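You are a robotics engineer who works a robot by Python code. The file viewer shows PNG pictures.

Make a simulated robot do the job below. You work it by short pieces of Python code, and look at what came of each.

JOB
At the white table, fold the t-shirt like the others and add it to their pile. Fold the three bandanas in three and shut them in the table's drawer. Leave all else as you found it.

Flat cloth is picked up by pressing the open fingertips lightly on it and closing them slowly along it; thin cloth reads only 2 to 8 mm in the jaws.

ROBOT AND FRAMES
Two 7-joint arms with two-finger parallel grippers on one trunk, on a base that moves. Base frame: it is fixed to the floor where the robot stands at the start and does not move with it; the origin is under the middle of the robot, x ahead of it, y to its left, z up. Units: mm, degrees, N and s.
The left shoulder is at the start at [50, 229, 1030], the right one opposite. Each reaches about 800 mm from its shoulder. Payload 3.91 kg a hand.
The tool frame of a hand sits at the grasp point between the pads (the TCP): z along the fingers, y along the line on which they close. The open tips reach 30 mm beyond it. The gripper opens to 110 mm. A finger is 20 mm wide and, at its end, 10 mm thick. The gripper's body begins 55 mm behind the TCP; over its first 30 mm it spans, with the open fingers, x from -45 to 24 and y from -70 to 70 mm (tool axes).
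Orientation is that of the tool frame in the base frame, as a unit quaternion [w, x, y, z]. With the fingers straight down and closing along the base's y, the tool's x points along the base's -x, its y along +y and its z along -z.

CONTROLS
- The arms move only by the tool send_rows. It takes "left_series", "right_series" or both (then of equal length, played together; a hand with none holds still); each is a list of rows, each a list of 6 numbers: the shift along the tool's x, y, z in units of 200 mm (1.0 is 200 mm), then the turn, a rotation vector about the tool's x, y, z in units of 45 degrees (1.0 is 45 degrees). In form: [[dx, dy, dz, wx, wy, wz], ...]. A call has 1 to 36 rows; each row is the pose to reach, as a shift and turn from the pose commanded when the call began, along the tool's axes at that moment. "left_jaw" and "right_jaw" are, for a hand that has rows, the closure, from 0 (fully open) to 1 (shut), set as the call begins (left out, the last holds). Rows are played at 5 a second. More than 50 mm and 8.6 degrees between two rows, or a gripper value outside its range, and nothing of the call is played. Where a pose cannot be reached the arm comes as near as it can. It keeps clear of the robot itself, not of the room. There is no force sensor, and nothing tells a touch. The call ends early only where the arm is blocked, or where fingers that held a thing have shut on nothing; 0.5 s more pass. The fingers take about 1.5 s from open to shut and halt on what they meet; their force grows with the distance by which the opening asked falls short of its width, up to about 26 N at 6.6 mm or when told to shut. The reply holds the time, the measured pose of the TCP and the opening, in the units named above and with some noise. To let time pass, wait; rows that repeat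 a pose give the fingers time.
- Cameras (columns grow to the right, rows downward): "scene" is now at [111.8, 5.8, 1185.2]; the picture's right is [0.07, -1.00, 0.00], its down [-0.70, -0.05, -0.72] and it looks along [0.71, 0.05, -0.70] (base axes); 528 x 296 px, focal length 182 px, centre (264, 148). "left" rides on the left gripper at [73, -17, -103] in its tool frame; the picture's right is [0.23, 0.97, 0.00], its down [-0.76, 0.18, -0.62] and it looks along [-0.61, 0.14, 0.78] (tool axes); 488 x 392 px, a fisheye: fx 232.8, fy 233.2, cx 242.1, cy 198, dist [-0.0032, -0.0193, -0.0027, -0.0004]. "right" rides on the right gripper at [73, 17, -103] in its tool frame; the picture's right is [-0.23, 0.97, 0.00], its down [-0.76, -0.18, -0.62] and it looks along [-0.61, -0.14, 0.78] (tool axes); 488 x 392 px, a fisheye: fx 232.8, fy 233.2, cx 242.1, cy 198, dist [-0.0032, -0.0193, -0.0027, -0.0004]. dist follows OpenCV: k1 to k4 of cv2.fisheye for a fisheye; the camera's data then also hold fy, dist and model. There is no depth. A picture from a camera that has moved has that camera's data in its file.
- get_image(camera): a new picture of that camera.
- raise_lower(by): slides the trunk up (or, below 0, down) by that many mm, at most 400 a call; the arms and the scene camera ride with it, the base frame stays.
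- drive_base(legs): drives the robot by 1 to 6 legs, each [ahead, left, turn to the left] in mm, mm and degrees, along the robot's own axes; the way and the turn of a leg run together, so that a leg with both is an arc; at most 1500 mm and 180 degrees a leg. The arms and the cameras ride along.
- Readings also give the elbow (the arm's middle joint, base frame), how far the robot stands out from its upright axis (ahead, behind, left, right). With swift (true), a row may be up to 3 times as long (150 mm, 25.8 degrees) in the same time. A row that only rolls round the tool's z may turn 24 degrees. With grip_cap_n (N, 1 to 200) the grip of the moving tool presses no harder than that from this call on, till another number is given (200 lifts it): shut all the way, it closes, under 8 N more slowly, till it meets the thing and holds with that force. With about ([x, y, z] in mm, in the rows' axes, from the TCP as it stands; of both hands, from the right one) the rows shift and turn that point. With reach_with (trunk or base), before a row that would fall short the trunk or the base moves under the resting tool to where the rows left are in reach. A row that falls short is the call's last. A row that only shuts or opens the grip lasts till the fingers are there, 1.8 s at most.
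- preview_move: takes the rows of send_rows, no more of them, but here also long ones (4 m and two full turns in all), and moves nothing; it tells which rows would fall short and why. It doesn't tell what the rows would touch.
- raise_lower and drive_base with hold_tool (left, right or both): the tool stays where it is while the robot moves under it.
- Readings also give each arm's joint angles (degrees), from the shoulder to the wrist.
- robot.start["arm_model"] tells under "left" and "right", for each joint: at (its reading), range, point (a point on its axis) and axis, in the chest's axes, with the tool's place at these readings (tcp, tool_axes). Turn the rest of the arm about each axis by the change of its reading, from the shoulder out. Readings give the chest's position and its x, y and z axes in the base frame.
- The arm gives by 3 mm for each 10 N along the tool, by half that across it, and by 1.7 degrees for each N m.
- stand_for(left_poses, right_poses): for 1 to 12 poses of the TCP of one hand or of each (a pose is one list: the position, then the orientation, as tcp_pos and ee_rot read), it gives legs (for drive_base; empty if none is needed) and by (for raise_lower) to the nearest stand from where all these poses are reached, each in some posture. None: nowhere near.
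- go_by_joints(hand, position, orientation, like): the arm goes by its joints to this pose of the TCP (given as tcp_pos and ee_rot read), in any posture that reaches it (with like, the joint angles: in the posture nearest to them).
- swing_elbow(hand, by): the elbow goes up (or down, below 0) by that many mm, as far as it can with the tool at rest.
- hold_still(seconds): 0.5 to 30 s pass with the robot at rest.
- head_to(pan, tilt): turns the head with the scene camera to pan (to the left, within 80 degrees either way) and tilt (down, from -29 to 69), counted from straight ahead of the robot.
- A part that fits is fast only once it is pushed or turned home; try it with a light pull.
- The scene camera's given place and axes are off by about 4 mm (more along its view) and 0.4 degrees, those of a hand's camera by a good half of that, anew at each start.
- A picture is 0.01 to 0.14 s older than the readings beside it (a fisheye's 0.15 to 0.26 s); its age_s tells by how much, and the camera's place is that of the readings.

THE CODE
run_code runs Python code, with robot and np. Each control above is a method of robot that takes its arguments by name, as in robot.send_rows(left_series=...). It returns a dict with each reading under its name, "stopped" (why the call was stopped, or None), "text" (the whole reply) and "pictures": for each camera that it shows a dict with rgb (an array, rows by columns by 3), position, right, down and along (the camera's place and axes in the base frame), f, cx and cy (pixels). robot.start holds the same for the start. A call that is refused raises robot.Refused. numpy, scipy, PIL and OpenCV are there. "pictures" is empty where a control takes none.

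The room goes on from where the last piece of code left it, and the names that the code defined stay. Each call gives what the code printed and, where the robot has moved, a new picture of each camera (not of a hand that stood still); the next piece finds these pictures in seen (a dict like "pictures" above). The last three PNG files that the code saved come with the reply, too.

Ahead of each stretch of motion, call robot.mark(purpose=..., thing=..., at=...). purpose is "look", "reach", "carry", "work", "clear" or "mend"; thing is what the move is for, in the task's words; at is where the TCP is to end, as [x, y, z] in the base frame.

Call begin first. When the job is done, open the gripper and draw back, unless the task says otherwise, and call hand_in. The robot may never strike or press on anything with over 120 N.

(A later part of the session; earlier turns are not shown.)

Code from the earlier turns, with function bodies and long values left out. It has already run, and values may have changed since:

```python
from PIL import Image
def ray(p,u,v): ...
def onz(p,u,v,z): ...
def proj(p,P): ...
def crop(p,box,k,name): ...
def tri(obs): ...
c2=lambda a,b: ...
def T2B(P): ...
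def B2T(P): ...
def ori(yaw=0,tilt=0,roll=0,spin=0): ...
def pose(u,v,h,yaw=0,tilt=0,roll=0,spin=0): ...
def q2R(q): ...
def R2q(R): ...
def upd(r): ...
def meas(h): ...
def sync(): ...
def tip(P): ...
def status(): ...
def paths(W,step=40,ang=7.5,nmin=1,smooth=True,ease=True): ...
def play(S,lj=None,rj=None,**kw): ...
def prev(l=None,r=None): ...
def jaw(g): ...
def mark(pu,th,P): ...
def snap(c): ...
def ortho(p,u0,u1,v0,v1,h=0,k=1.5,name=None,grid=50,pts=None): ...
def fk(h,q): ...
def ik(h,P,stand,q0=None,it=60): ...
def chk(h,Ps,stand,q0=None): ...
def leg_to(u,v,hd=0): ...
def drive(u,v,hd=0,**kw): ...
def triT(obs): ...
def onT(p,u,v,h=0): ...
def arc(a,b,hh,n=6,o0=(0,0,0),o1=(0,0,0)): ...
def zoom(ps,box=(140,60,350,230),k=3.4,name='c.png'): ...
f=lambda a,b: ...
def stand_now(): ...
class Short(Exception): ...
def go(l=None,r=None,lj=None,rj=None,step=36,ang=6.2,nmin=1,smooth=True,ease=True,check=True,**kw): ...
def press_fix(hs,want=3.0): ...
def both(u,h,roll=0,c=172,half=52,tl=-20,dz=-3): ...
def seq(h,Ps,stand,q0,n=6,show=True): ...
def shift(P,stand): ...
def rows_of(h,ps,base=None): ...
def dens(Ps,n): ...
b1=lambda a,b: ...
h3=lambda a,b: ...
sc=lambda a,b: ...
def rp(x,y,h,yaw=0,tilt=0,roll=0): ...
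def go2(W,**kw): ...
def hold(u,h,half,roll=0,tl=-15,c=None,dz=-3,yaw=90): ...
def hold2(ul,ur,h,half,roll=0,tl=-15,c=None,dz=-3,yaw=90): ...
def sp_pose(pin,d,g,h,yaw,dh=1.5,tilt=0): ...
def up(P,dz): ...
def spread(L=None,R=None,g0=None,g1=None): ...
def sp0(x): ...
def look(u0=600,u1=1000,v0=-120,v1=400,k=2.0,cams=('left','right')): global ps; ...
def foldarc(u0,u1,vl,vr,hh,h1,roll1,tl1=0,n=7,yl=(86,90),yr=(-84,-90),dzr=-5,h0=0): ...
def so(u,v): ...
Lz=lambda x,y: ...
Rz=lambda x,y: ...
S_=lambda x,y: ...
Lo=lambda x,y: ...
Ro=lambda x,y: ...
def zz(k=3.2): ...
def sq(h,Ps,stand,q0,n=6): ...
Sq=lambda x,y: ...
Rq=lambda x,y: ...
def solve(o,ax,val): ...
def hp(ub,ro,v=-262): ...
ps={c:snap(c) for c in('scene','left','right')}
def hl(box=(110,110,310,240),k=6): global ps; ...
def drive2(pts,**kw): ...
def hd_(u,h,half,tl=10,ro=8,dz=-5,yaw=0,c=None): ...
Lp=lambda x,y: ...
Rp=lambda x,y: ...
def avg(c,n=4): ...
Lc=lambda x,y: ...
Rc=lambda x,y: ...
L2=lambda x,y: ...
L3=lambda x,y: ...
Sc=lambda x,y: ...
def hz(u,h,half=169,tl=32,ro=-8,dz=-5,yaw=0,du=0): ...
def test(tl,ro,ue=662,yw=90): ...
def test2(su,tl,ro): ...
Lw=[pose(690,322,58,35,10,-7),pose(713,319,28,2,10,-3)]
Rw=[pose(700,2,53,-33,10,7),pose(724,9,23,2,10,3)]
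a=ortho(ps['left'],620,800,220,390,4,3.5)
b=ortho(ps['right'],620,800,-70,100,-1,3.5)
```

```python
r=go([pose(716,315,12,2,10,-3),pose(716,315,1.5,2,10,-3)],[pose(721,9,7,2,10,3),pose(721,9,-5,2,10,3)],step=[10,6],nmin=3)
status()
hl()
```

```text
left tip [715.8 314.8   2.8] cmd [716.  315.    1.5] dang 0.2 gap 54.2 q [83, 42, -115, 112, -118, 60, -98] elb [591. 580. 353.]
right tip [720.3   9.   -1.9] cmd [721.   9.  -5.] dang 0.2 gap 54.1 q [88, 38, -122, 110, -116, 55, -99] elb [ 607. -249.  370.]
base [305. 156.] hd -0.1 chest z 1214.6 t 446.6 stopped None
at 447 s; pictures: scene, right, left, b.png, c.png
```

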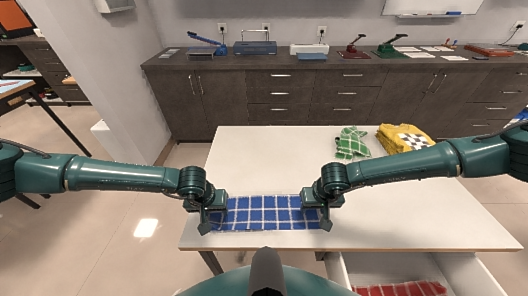

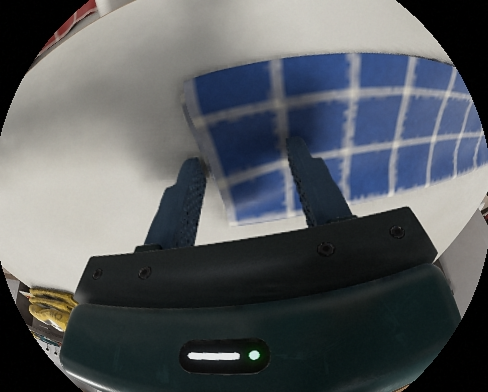

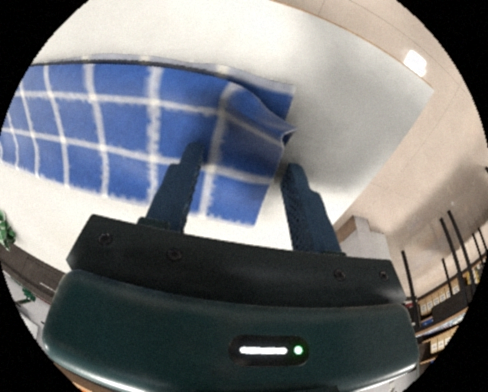

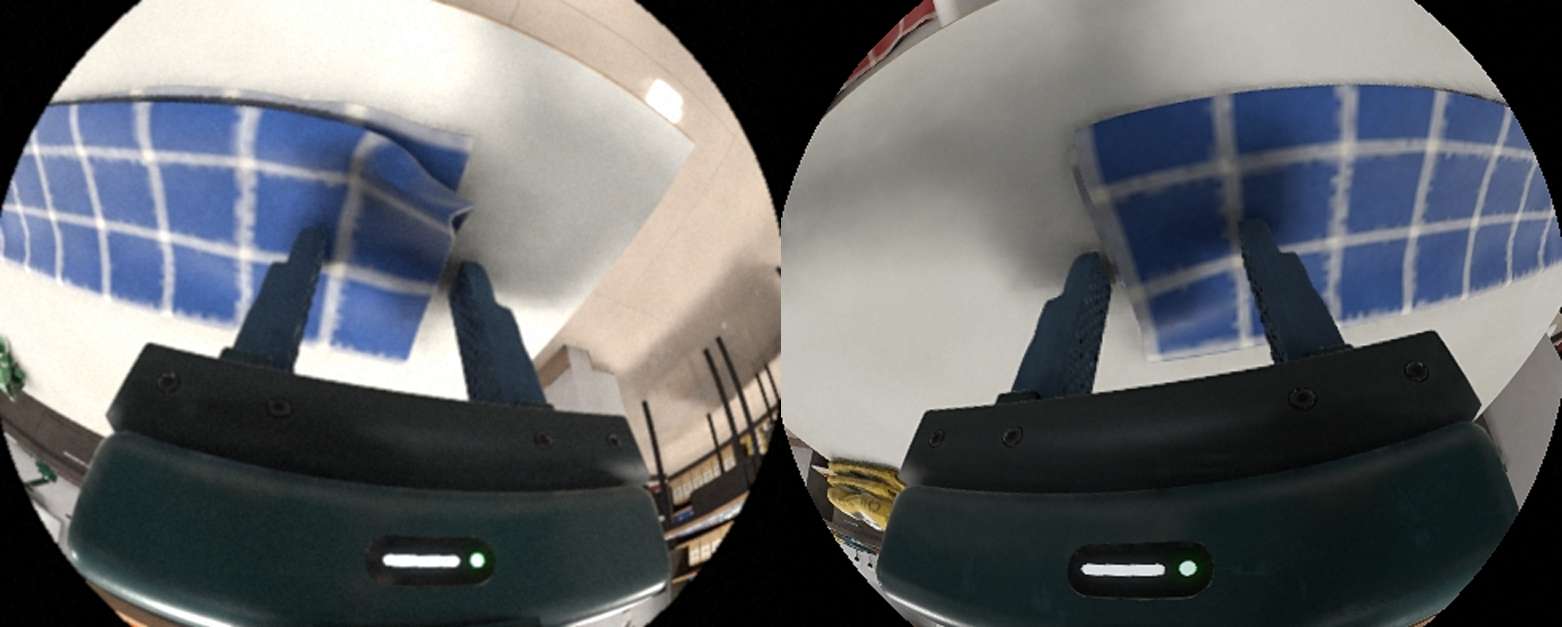

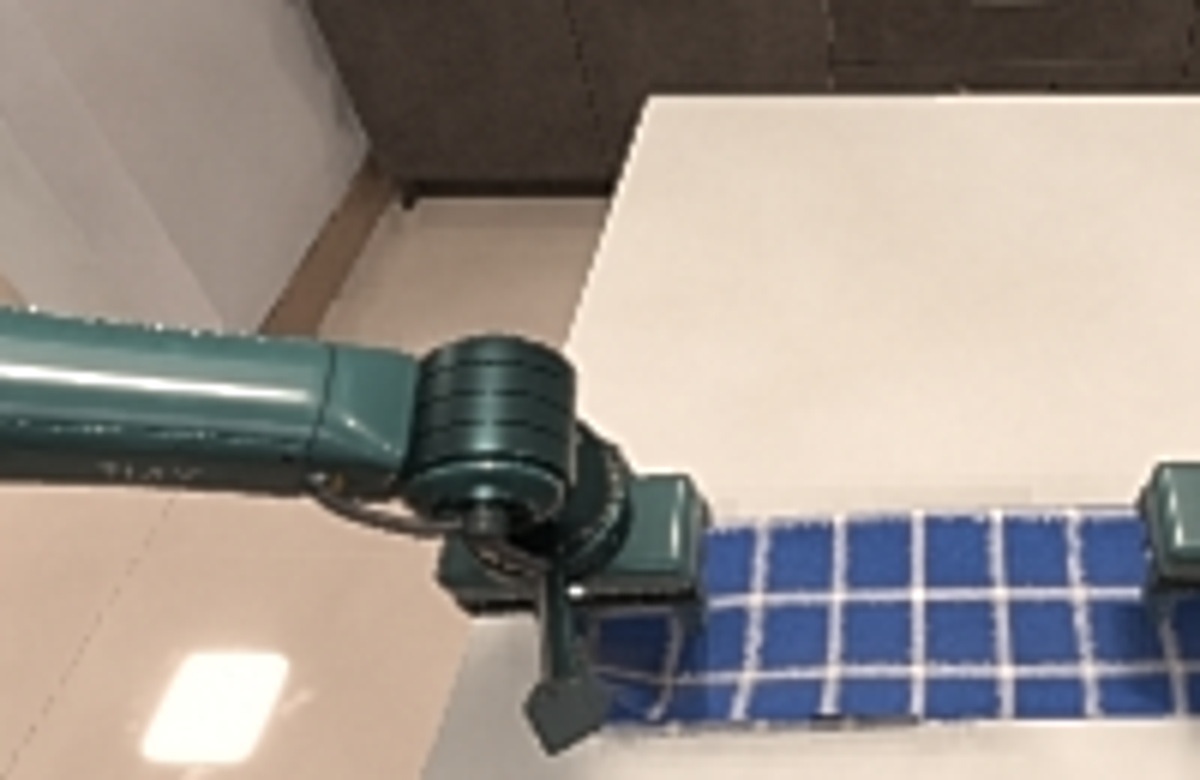

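```python
mark('reach','blue bandana',pose(717,290,1,2,10,-4))
S={'left':[pose(716,315-d,0,2,10,-ro) for d,ro in ((9,3),(17,3.5),(23,4),(25,4.5),(25,4.5))],'right':[pose(721,9+d,-5,2,10,ro) for d,ro in ((9,3),(17,3.5),(23,4),(25,4.5),(25,4.5))]}
r=play(S,lj=1,rj=1,grip_cap_n=16)
status()
hl()
```

```text
left tip [715.3 290.9   2.3] cmd [716. 290.   0.] dang 0.5 gap 20.6 q [82, 39, -114, 111, -118, 60, -96] elb [602. 566. 347.]
right tip [720.7  33.5  -2.2] cmd [721.  34.  -5.] dang 0.5 gap 19.0 q [86, 35, -120, 109, -116, 55, -97] elb [ 616. -234.  364.]
base [305. 156.] hd -0.1 chest z 1214.2 t 448.3 stopped None
at 449 s; pictures: scene, right, left, b.png, c.png
```

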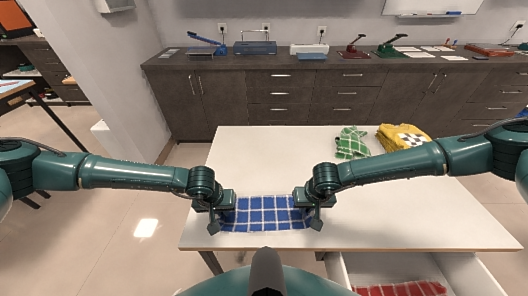

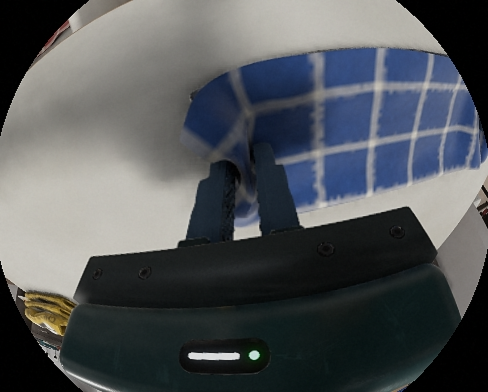

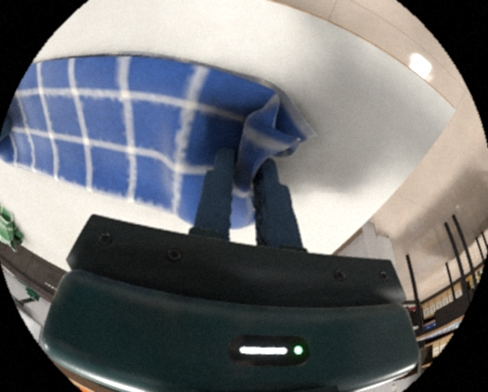

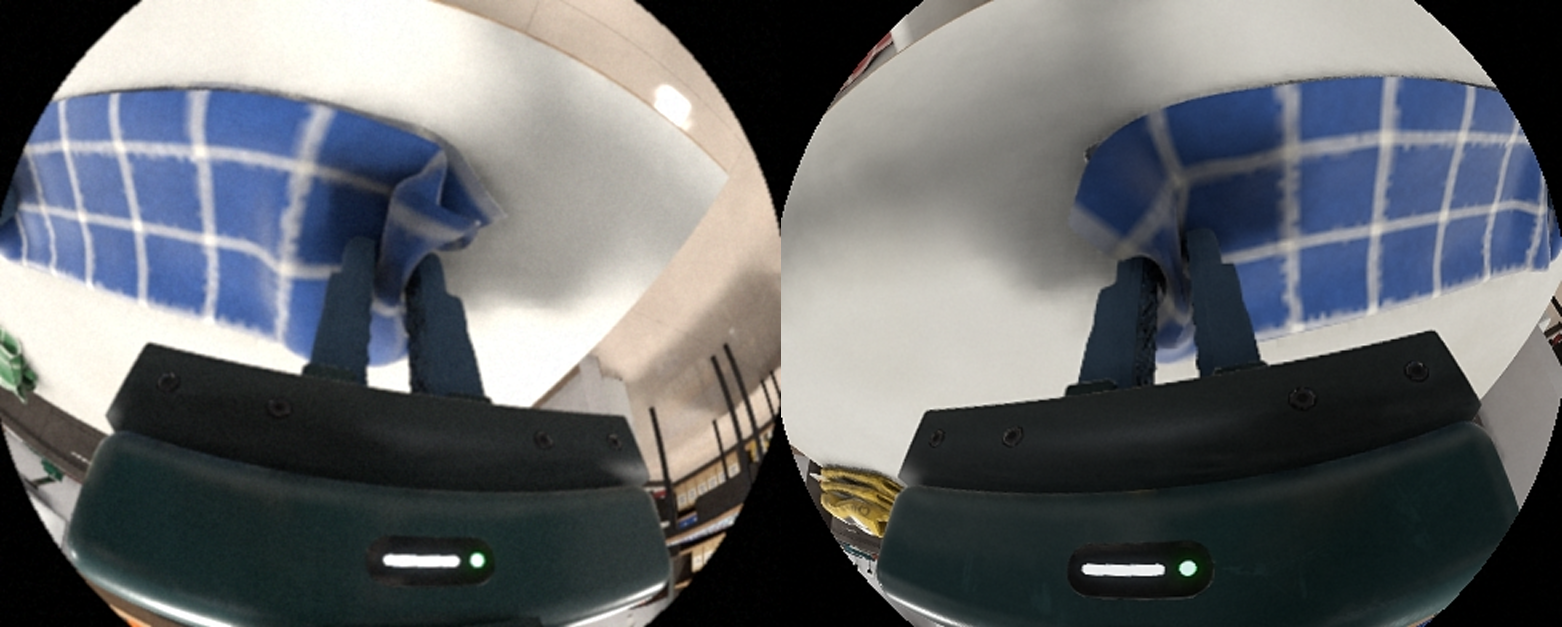

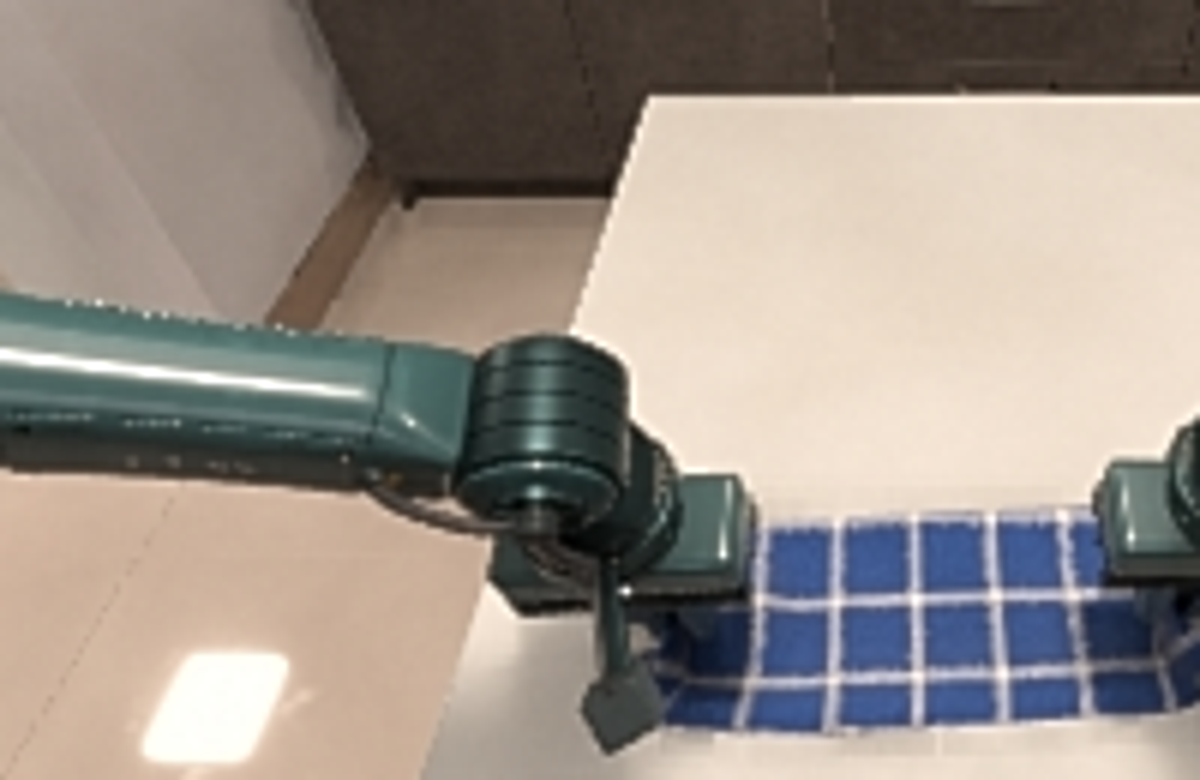

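```python
S={'left':[pose(716,290,1.0,2,10,-4.5)]*3,'right':[pose(721,34,-3.6,2,10,4.5)]*3}
r=play(S,lj=1,rj=1,grip_cap_n=200)
status()
hl()
```

```text
left tip [716.1 289.7   2.9] cmd [716. 290.   1.] dang 0.2 gap 4.3 q [82, 39, -114, 111, -118, 60, -96] elb [601. 566. 347.]
right tip [721.   34.   -1.6] cmd [721.   34.   -3.6] dang 0.4 gap 3.7 q [86, 35, -120, 110, -116, 55, -97] elb [ 615. -236.  364.]
base [305. 156.] hd -0.1 chest z 1214.3 t 449.6 stopped None
at 450 s; pictures: scene, right, left, b.png, c.png
```

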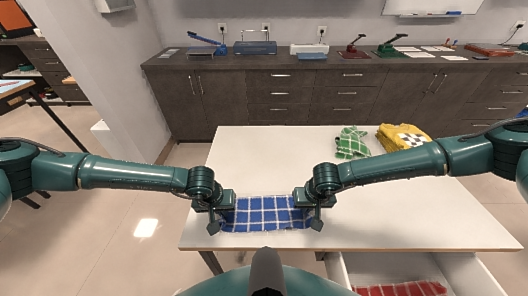

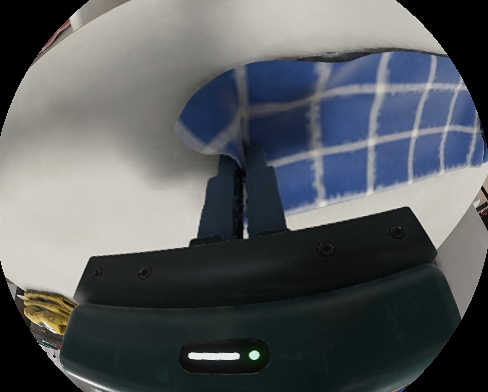

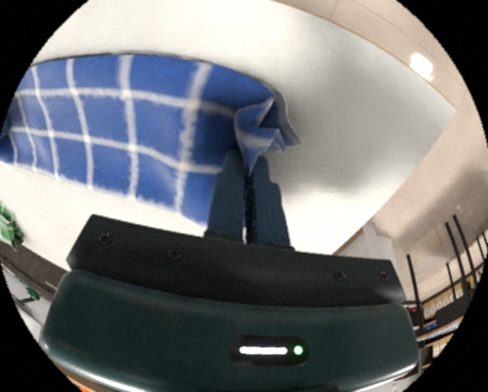

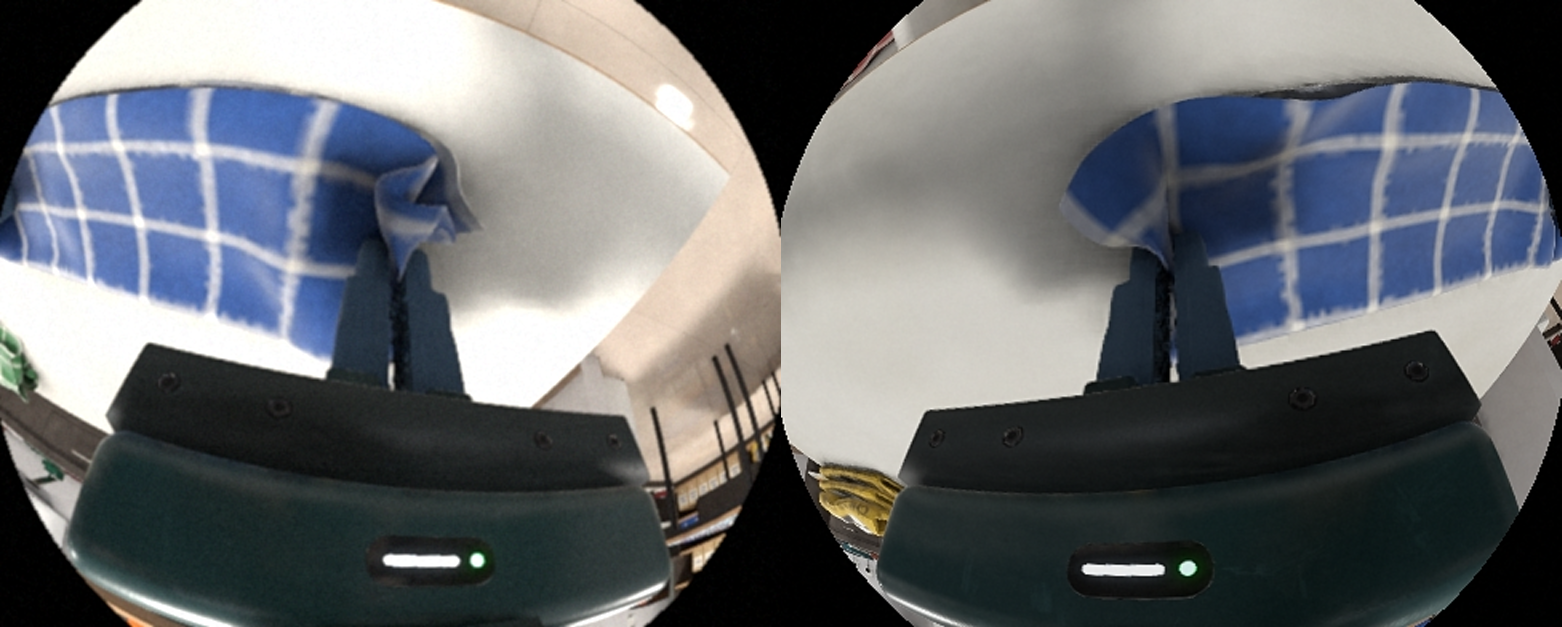

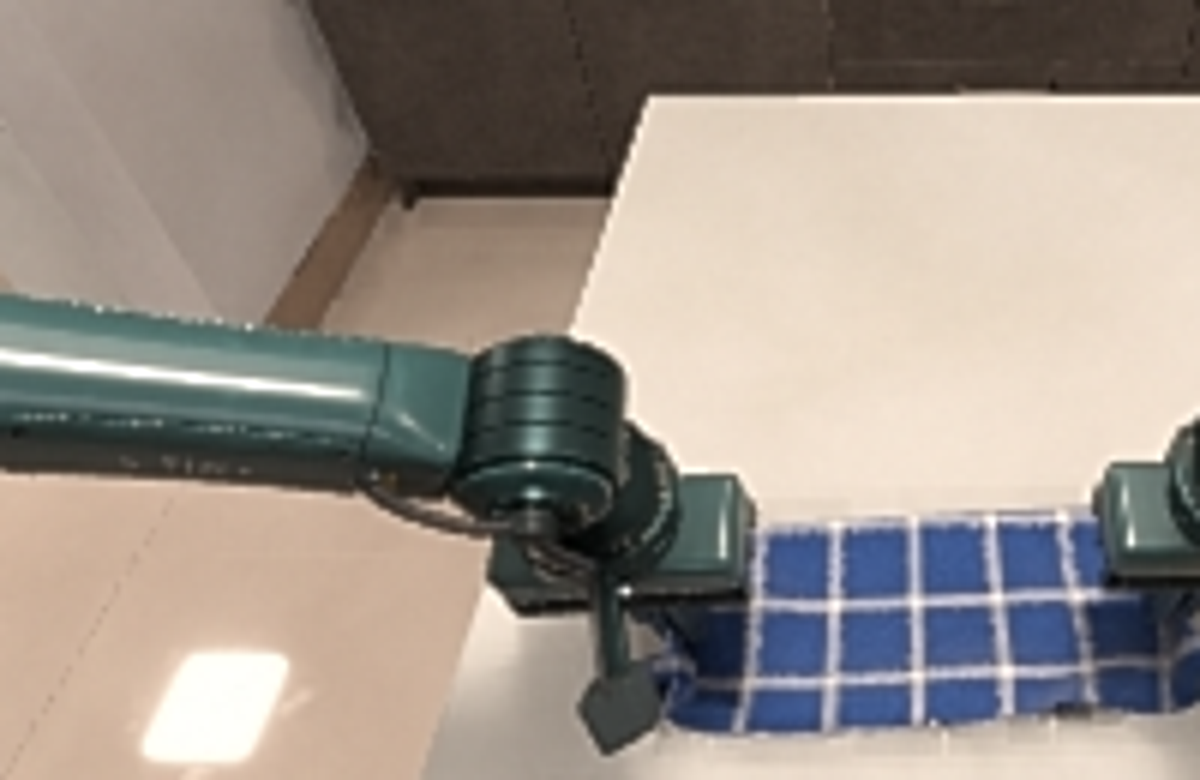

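```python
mark('carry','blue bandana',pose(712,285,70,0,10,0))
r=go([pose(716,288,25,2,10,-3),pose(712,285,70,0,10,0)],[pose(721,36,20,2,10,3),pose(712,37,65,0,10,0)],step=16)
status()
hl()
```

```text
left tip [712.1 285.   70.6] cmd [712. 285.  70.] dang 0.2 gap 4.0 q [90, 38, -110, 117, -110, 70, -96] elb [608. 563. 384.]
right tip [711.2  36.7  65.1] cmd [712.  37.  65.] dang 0.3 gap 3.6 q [96, 34, -118, 117, -108, 65, -92] elb [ 619. -231.  406.]
base [305. 156.] hd -0.1 chest z 1213.6 t 451.0 stopped None
at 451 s; pictures: scene, right, left, b.png, c.png
```

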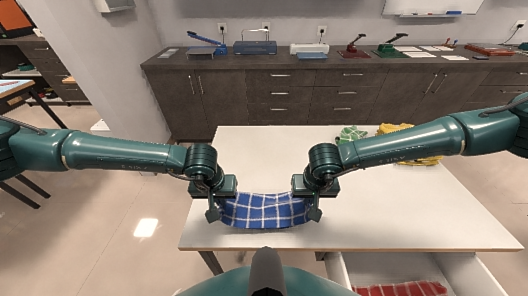

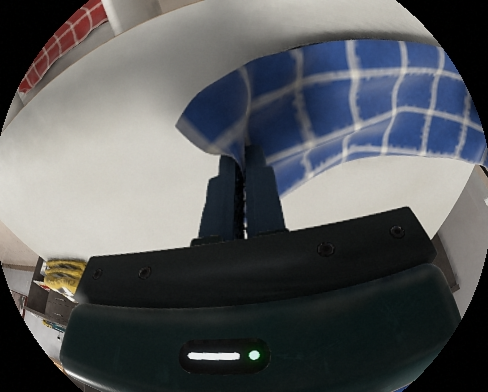

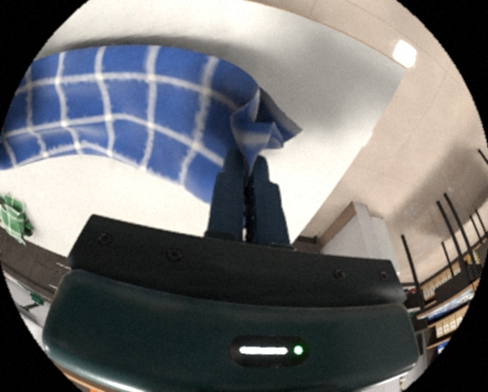

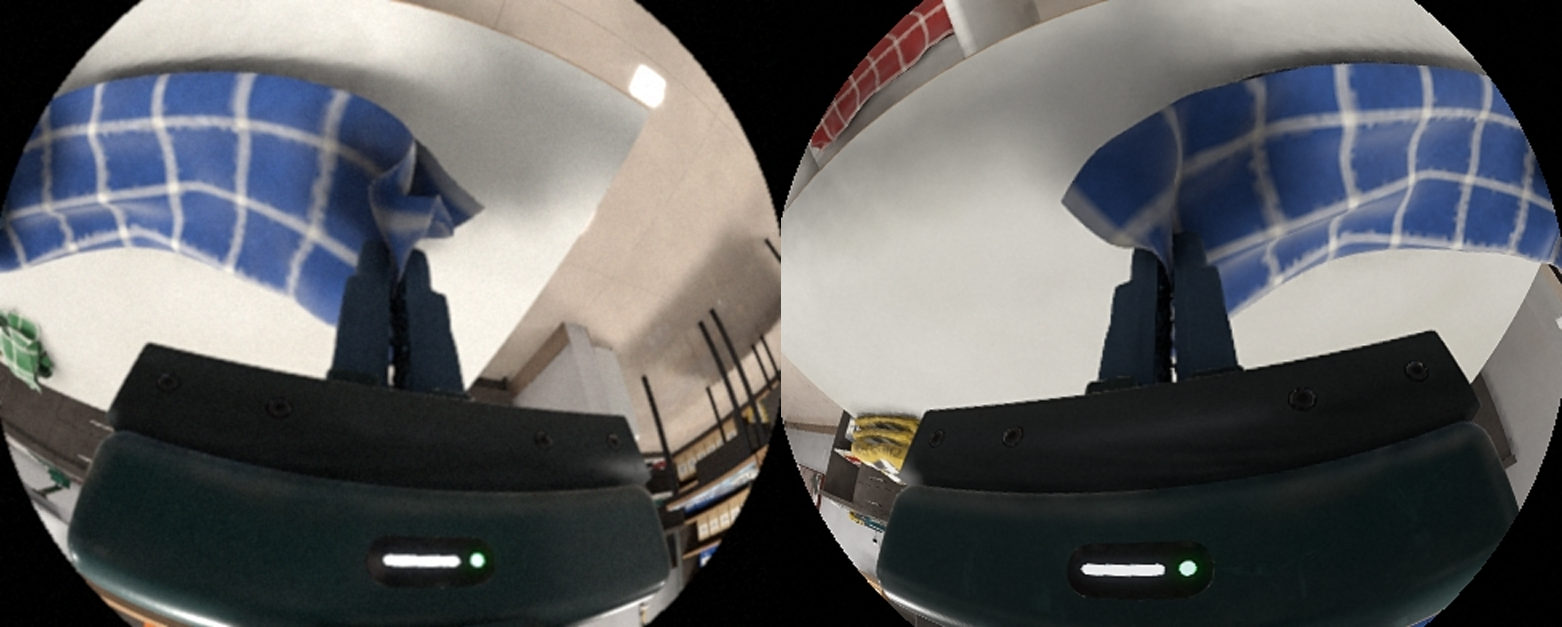

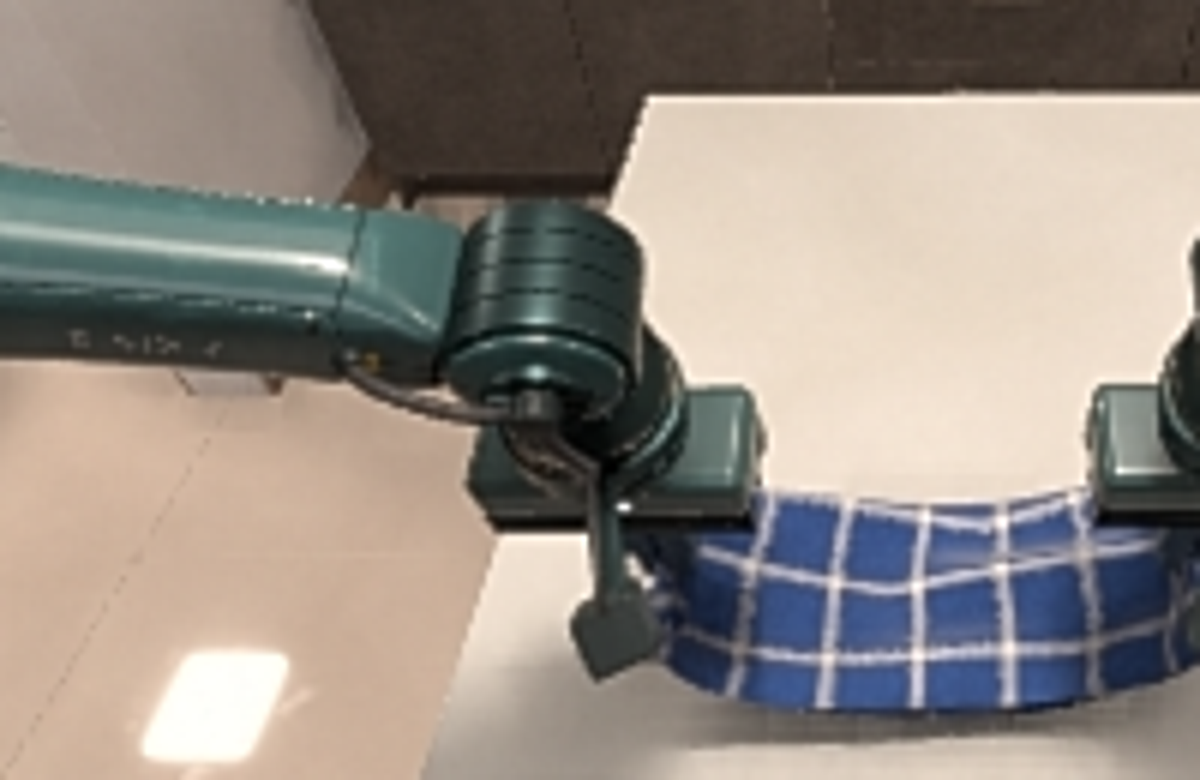

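```python
mark('carry','blue bandana',hd_(515,60,124)[0])
r=drive2([(100,90,-12),(85,-272,0)])
status()
look(330,800,-520,-20,k=1.8)
ortho(ps['scene'],330,680,-520,-20,-205,2.2,'c.png')
```

```text
t: 453.4
left_tcp_pos: [601.7, 468.0, 923.7]
left_ee_rot: [0.086, -0.138, 0.987, 0.01]
left_finger_gap: 4.0
left_joint angles: [90.2, 38.0, -110.5, 117.1, -110.0, 70.3, -96.1]
left_elbow: [430.0, 708.0, 1207.1]
right_tcp_pos: [668.9, 229.1, 918.1]
right_ee_rot: [0.088, -0.137, 0.987, 0.011]
right_finger_gap: 3.6
right_joint angles: [95.4, 34.2, -117.7, 116.5, -108.4, 65.3, -92.4]
right_elbow: [658.0, -51.8, 1229.0]
trunk travel left (down, up): [-434.0, 69.0]
robot x, y, heading: [248.7, 237.3, 16.2]
stands out: [440.0, 300.0, 470.0, 460.0]
chest position: [247.8, 234.4, 1213.5]
chest axes: [[0.9614, 0.2752, -0.0001], [-0.2752, 0.9614, 0.0], [0.0001, 0.0, 1.0]]
head pan, tilt: [-0.1, 42.1]
stopped in leg 1: the robot was blocked; the commanded pose is now the measured one
left tip [712.1 285.1  70.1] cmd [712.1 285.1  70.1] dang 0.0 gap 4.0 q [90, 38, -110, 117, -110, 70, -96] elb [608. 563. 383.]
right tip [711.4  37.   64.6] cmd [711.4  37.   64.6] dang 0.0 gap 3.6 q [95, 34, -118, 116, -108, 65, -92] elb [ 619. -230.  405.]
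base [304. 160.] hd 0.3 chest z 1213.5 t 453.4 stopped stopped in leg 1: the robot was blocked; the commanded pose is now the measured one
at 453 s; pictures: scene, a.png, b.png, c.png
```

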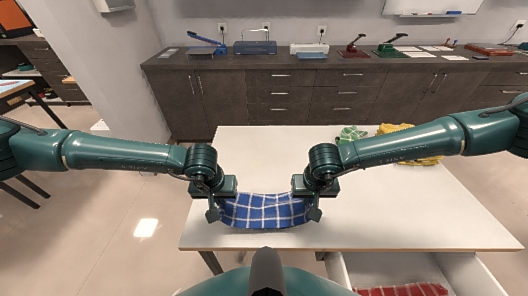

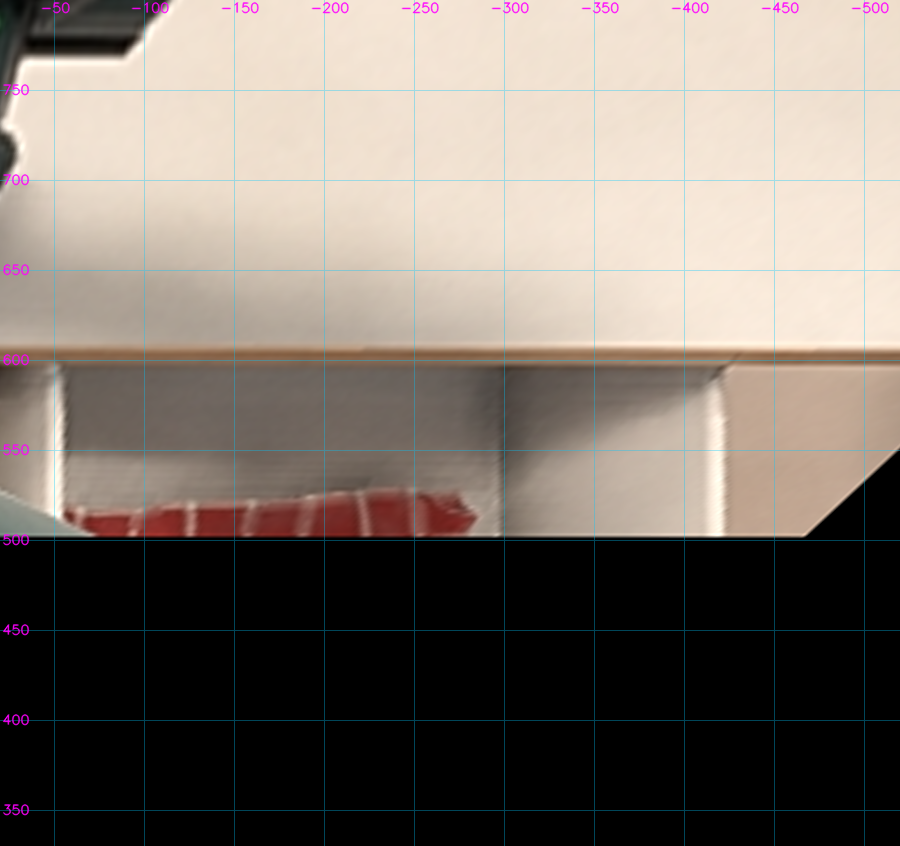

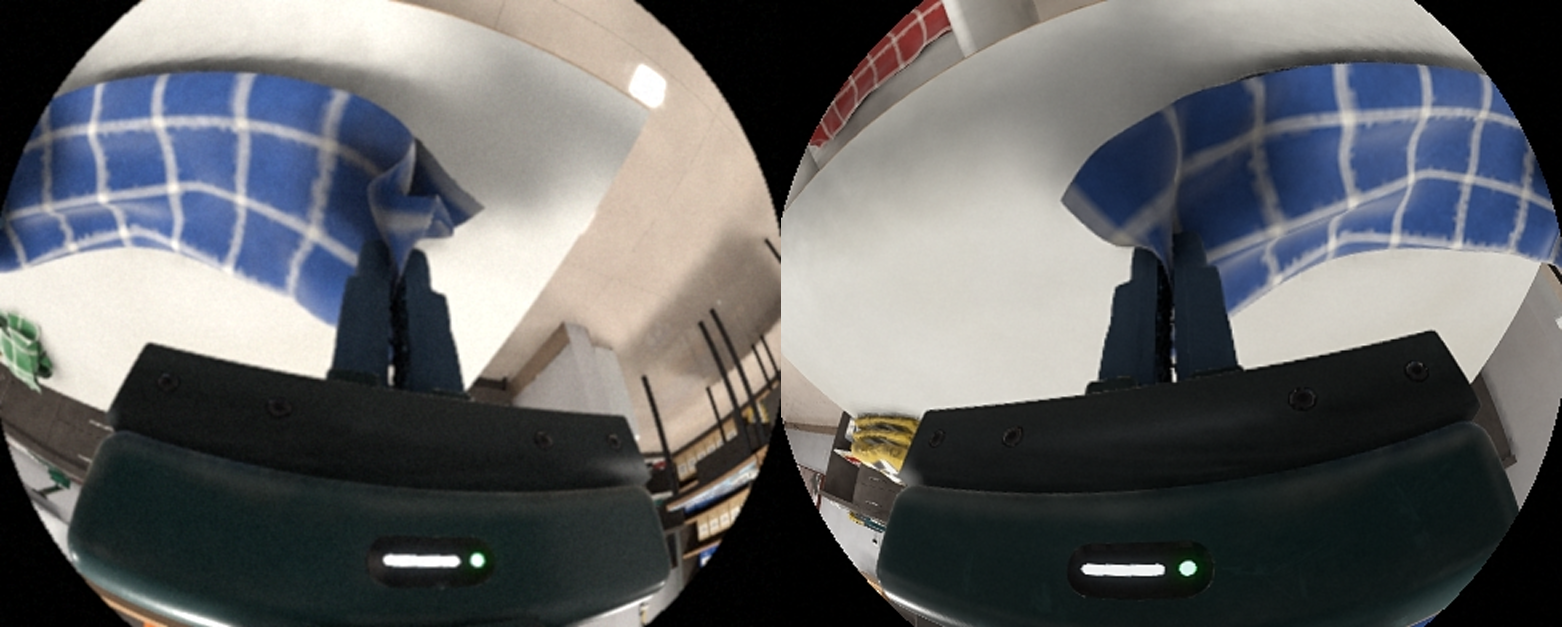

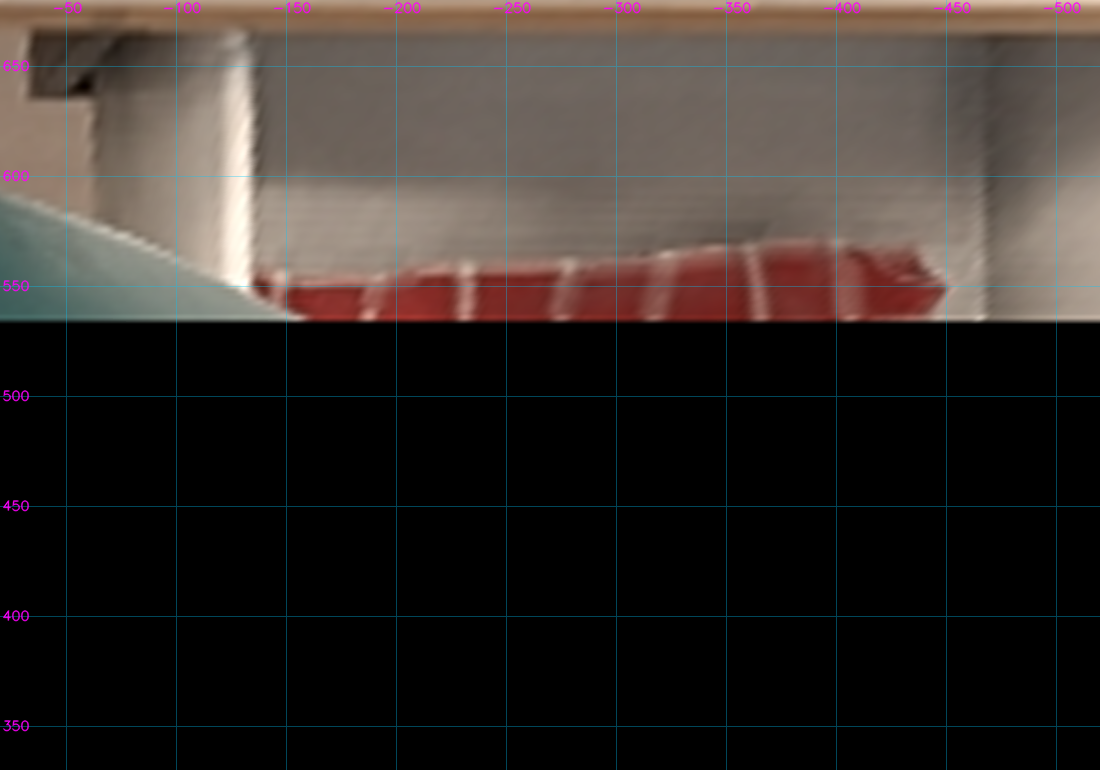

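```python
mark('carry','blue bandana',hd_(495,70,124)[0])
r=drive2([(82,168,0),(80,-272,0)])
status()
look(330,800,-520,-20,k=1.8)
ortho(ps['scene'],330,680,-520,-20,-205,2.2,'c.png')
```

```text
left tip [ 489.9 -150.8   70.1] cmd [ 489.9 -150.8   70.1] dang 0.0 gap 4.0 q [90, 38, -110, 117, -110, 70, -96] elb [387. 128. 383.]
right tip [ 488.3 -398.9   64.5] cmd [ 488.3 -398.9   64.5] dang 0.0 gap 3.6 q [95, 34, -118, 116, -108, 65, -92] elb [ 395. -667.  405.]
base [  78. -280.] hd -0.2 chest z 1213.5 t 459.0 stopped None
at 459 s; pictures: scene, right, left, a.png, b.png, c.png
```

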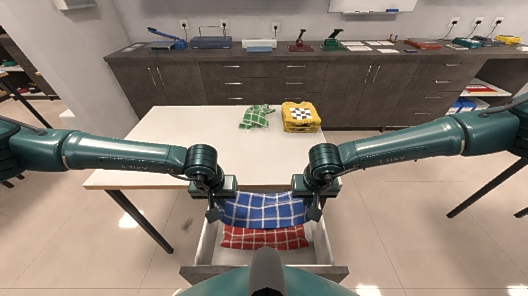

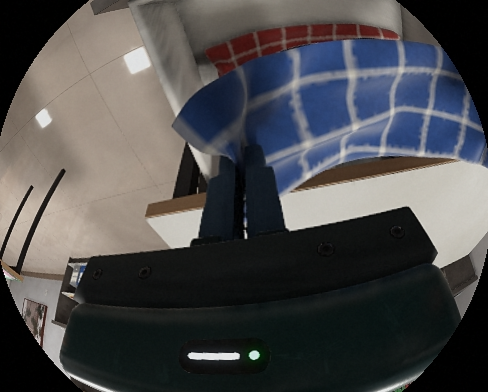

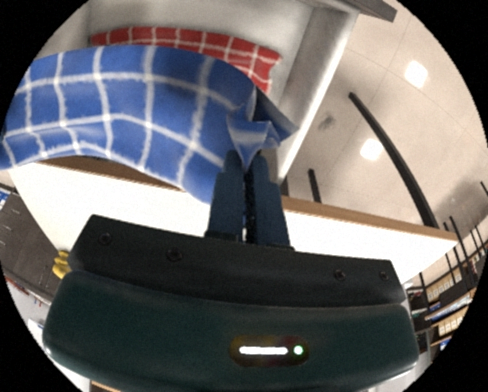

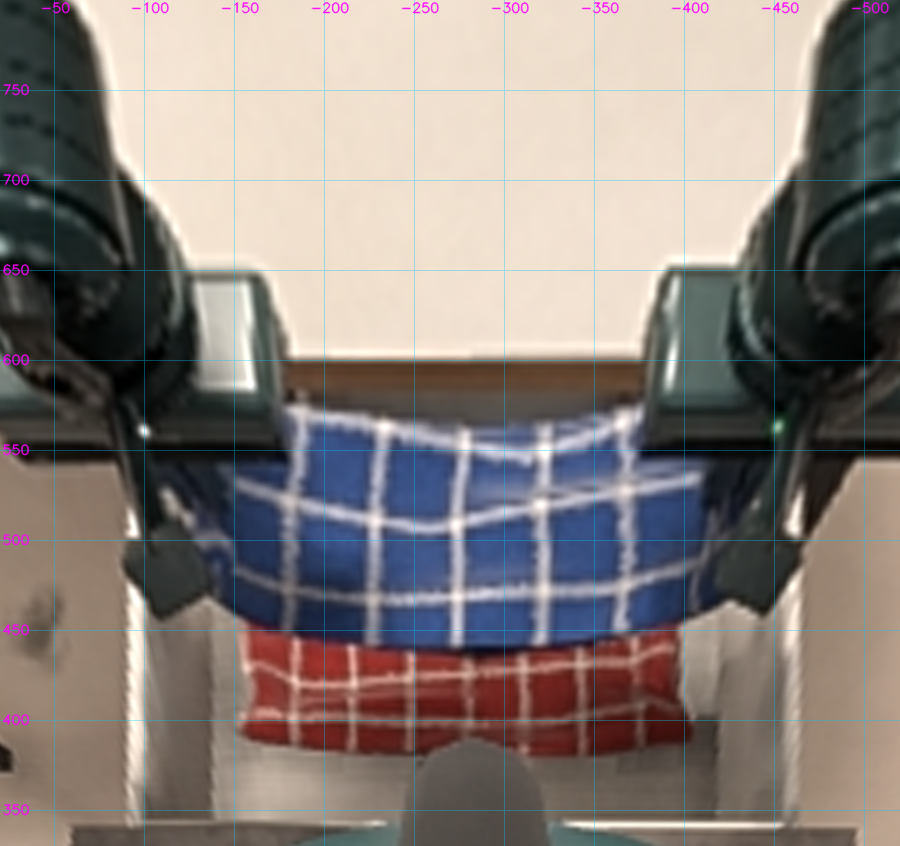

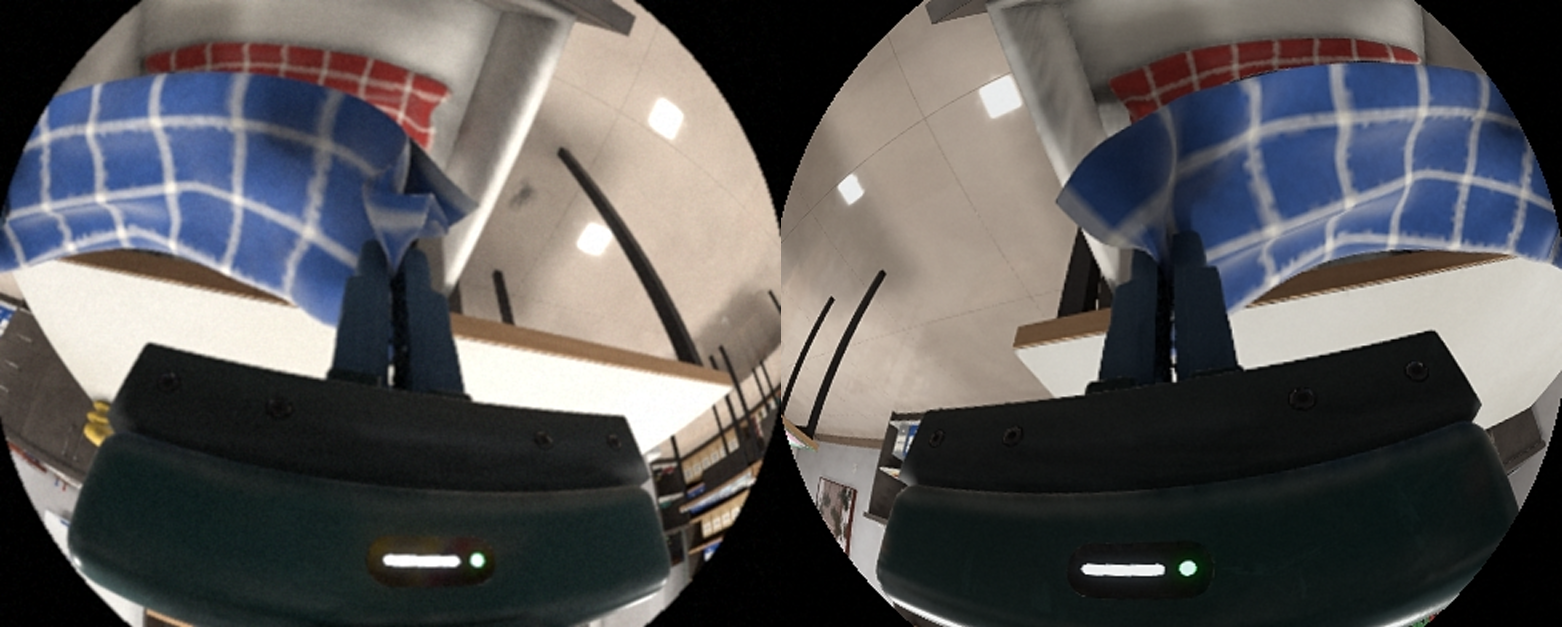

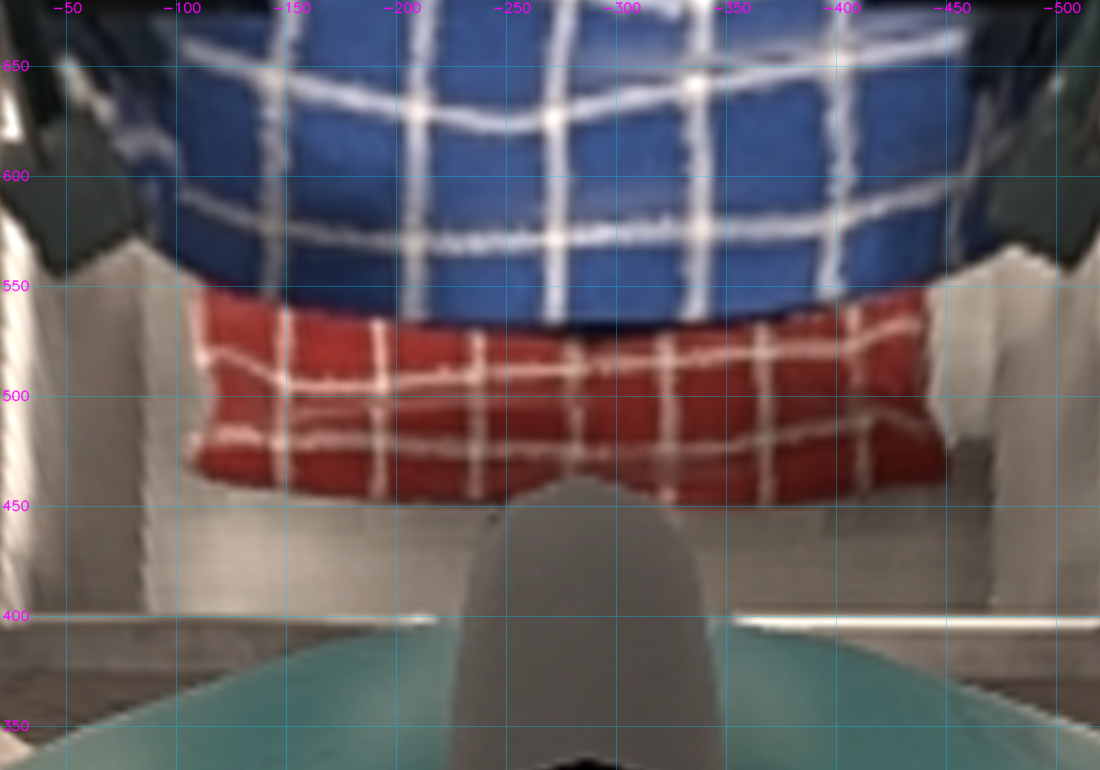

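```python
a=ortho(ps['left'],330,620,-200,0,-58,2.6,grid=20);b=ortho(ps['right'],330,620,-550,-350,-63,2.6,grid=20)
Image.fromarray(np.hstack([a,b])).save('a.png')
a=ortho(ps['left'],330,620,-280,-40,-205,2.6,grid=20);b=ortho(ps['right'],330,620,-520,-280,-210,2.6,grid=20)
Image.fromarray(np.hstack([a,b])).save('b.png')
```

```text
at 459 s; pictures: a.png, b.png
```

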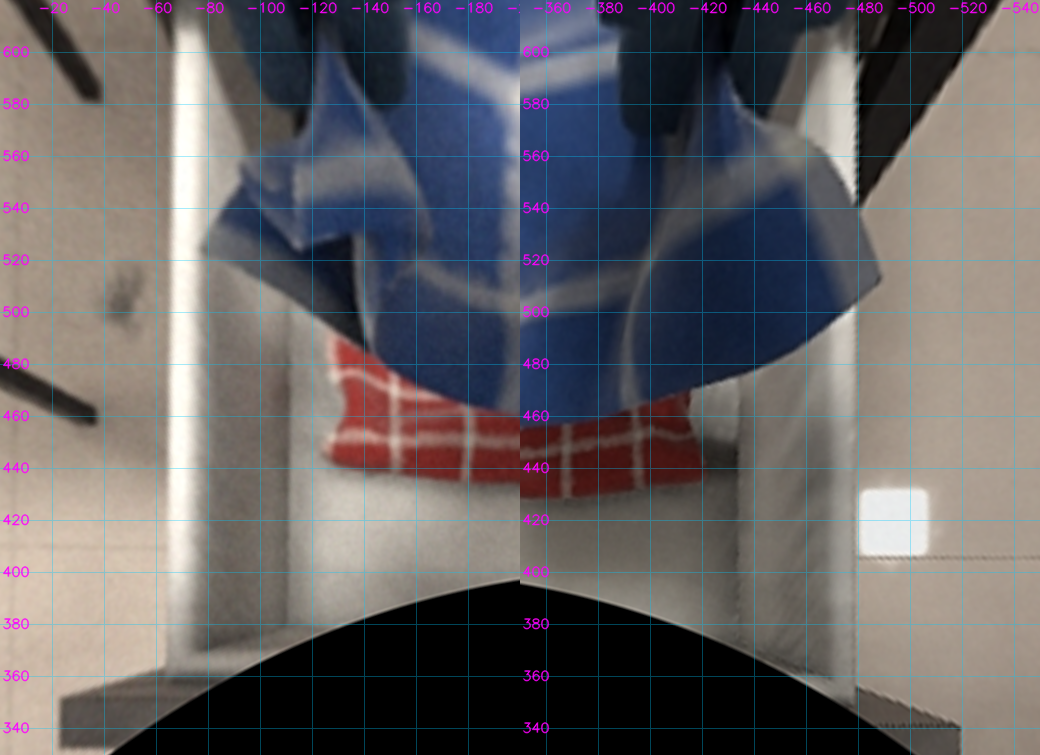

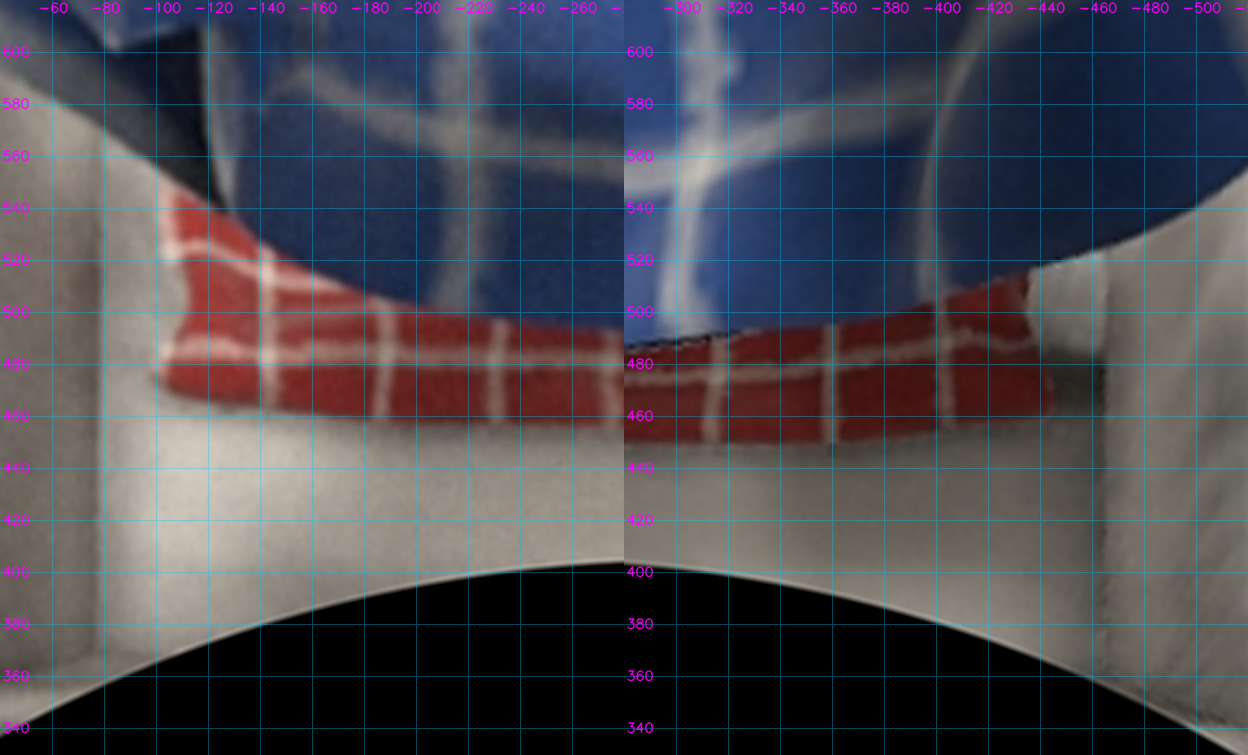

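```python
DC=-271.5
W=[hd_(505,10,123,10,5,yaw=-1),hd_(516,-95,122,10,9,yaw=-1),hd_(516,-172,126,9,12,yaw=-1),hd_(516,-187,129,8,12,yaw=-1)]
mark('carry','blue bandana',W[-1][0])
r=go2(W,step=[30,34,26,10])
status()
hl((170,150,370,290),6)
ortho(ps['scene'],330,680,-520,-20,-195,2.2,'a.png')
```

```text
left tip [ 518.5 -142.4 -186.8] cmd [ 518.3 -142.5 -187. ] dang 0.3 gap 4.0 q [61, 14, -120, 68, -123, 56, -102] elb [394.   9. 234.]
right tip [ 513.4 -399.5 -192.5] cmd [ 513.7 -400.5 -192. ] dang 0.1 gap 3.6 q [62, 10, -123, 66, -120, 56, -99] elb [ 395. -546.  234.]
base [  78. -280.] hd -0.2 chest z 1212.9 t 461.5 stopped None
at 461 s; pictures: scene, right, left, b.png, c.png, a.png
```

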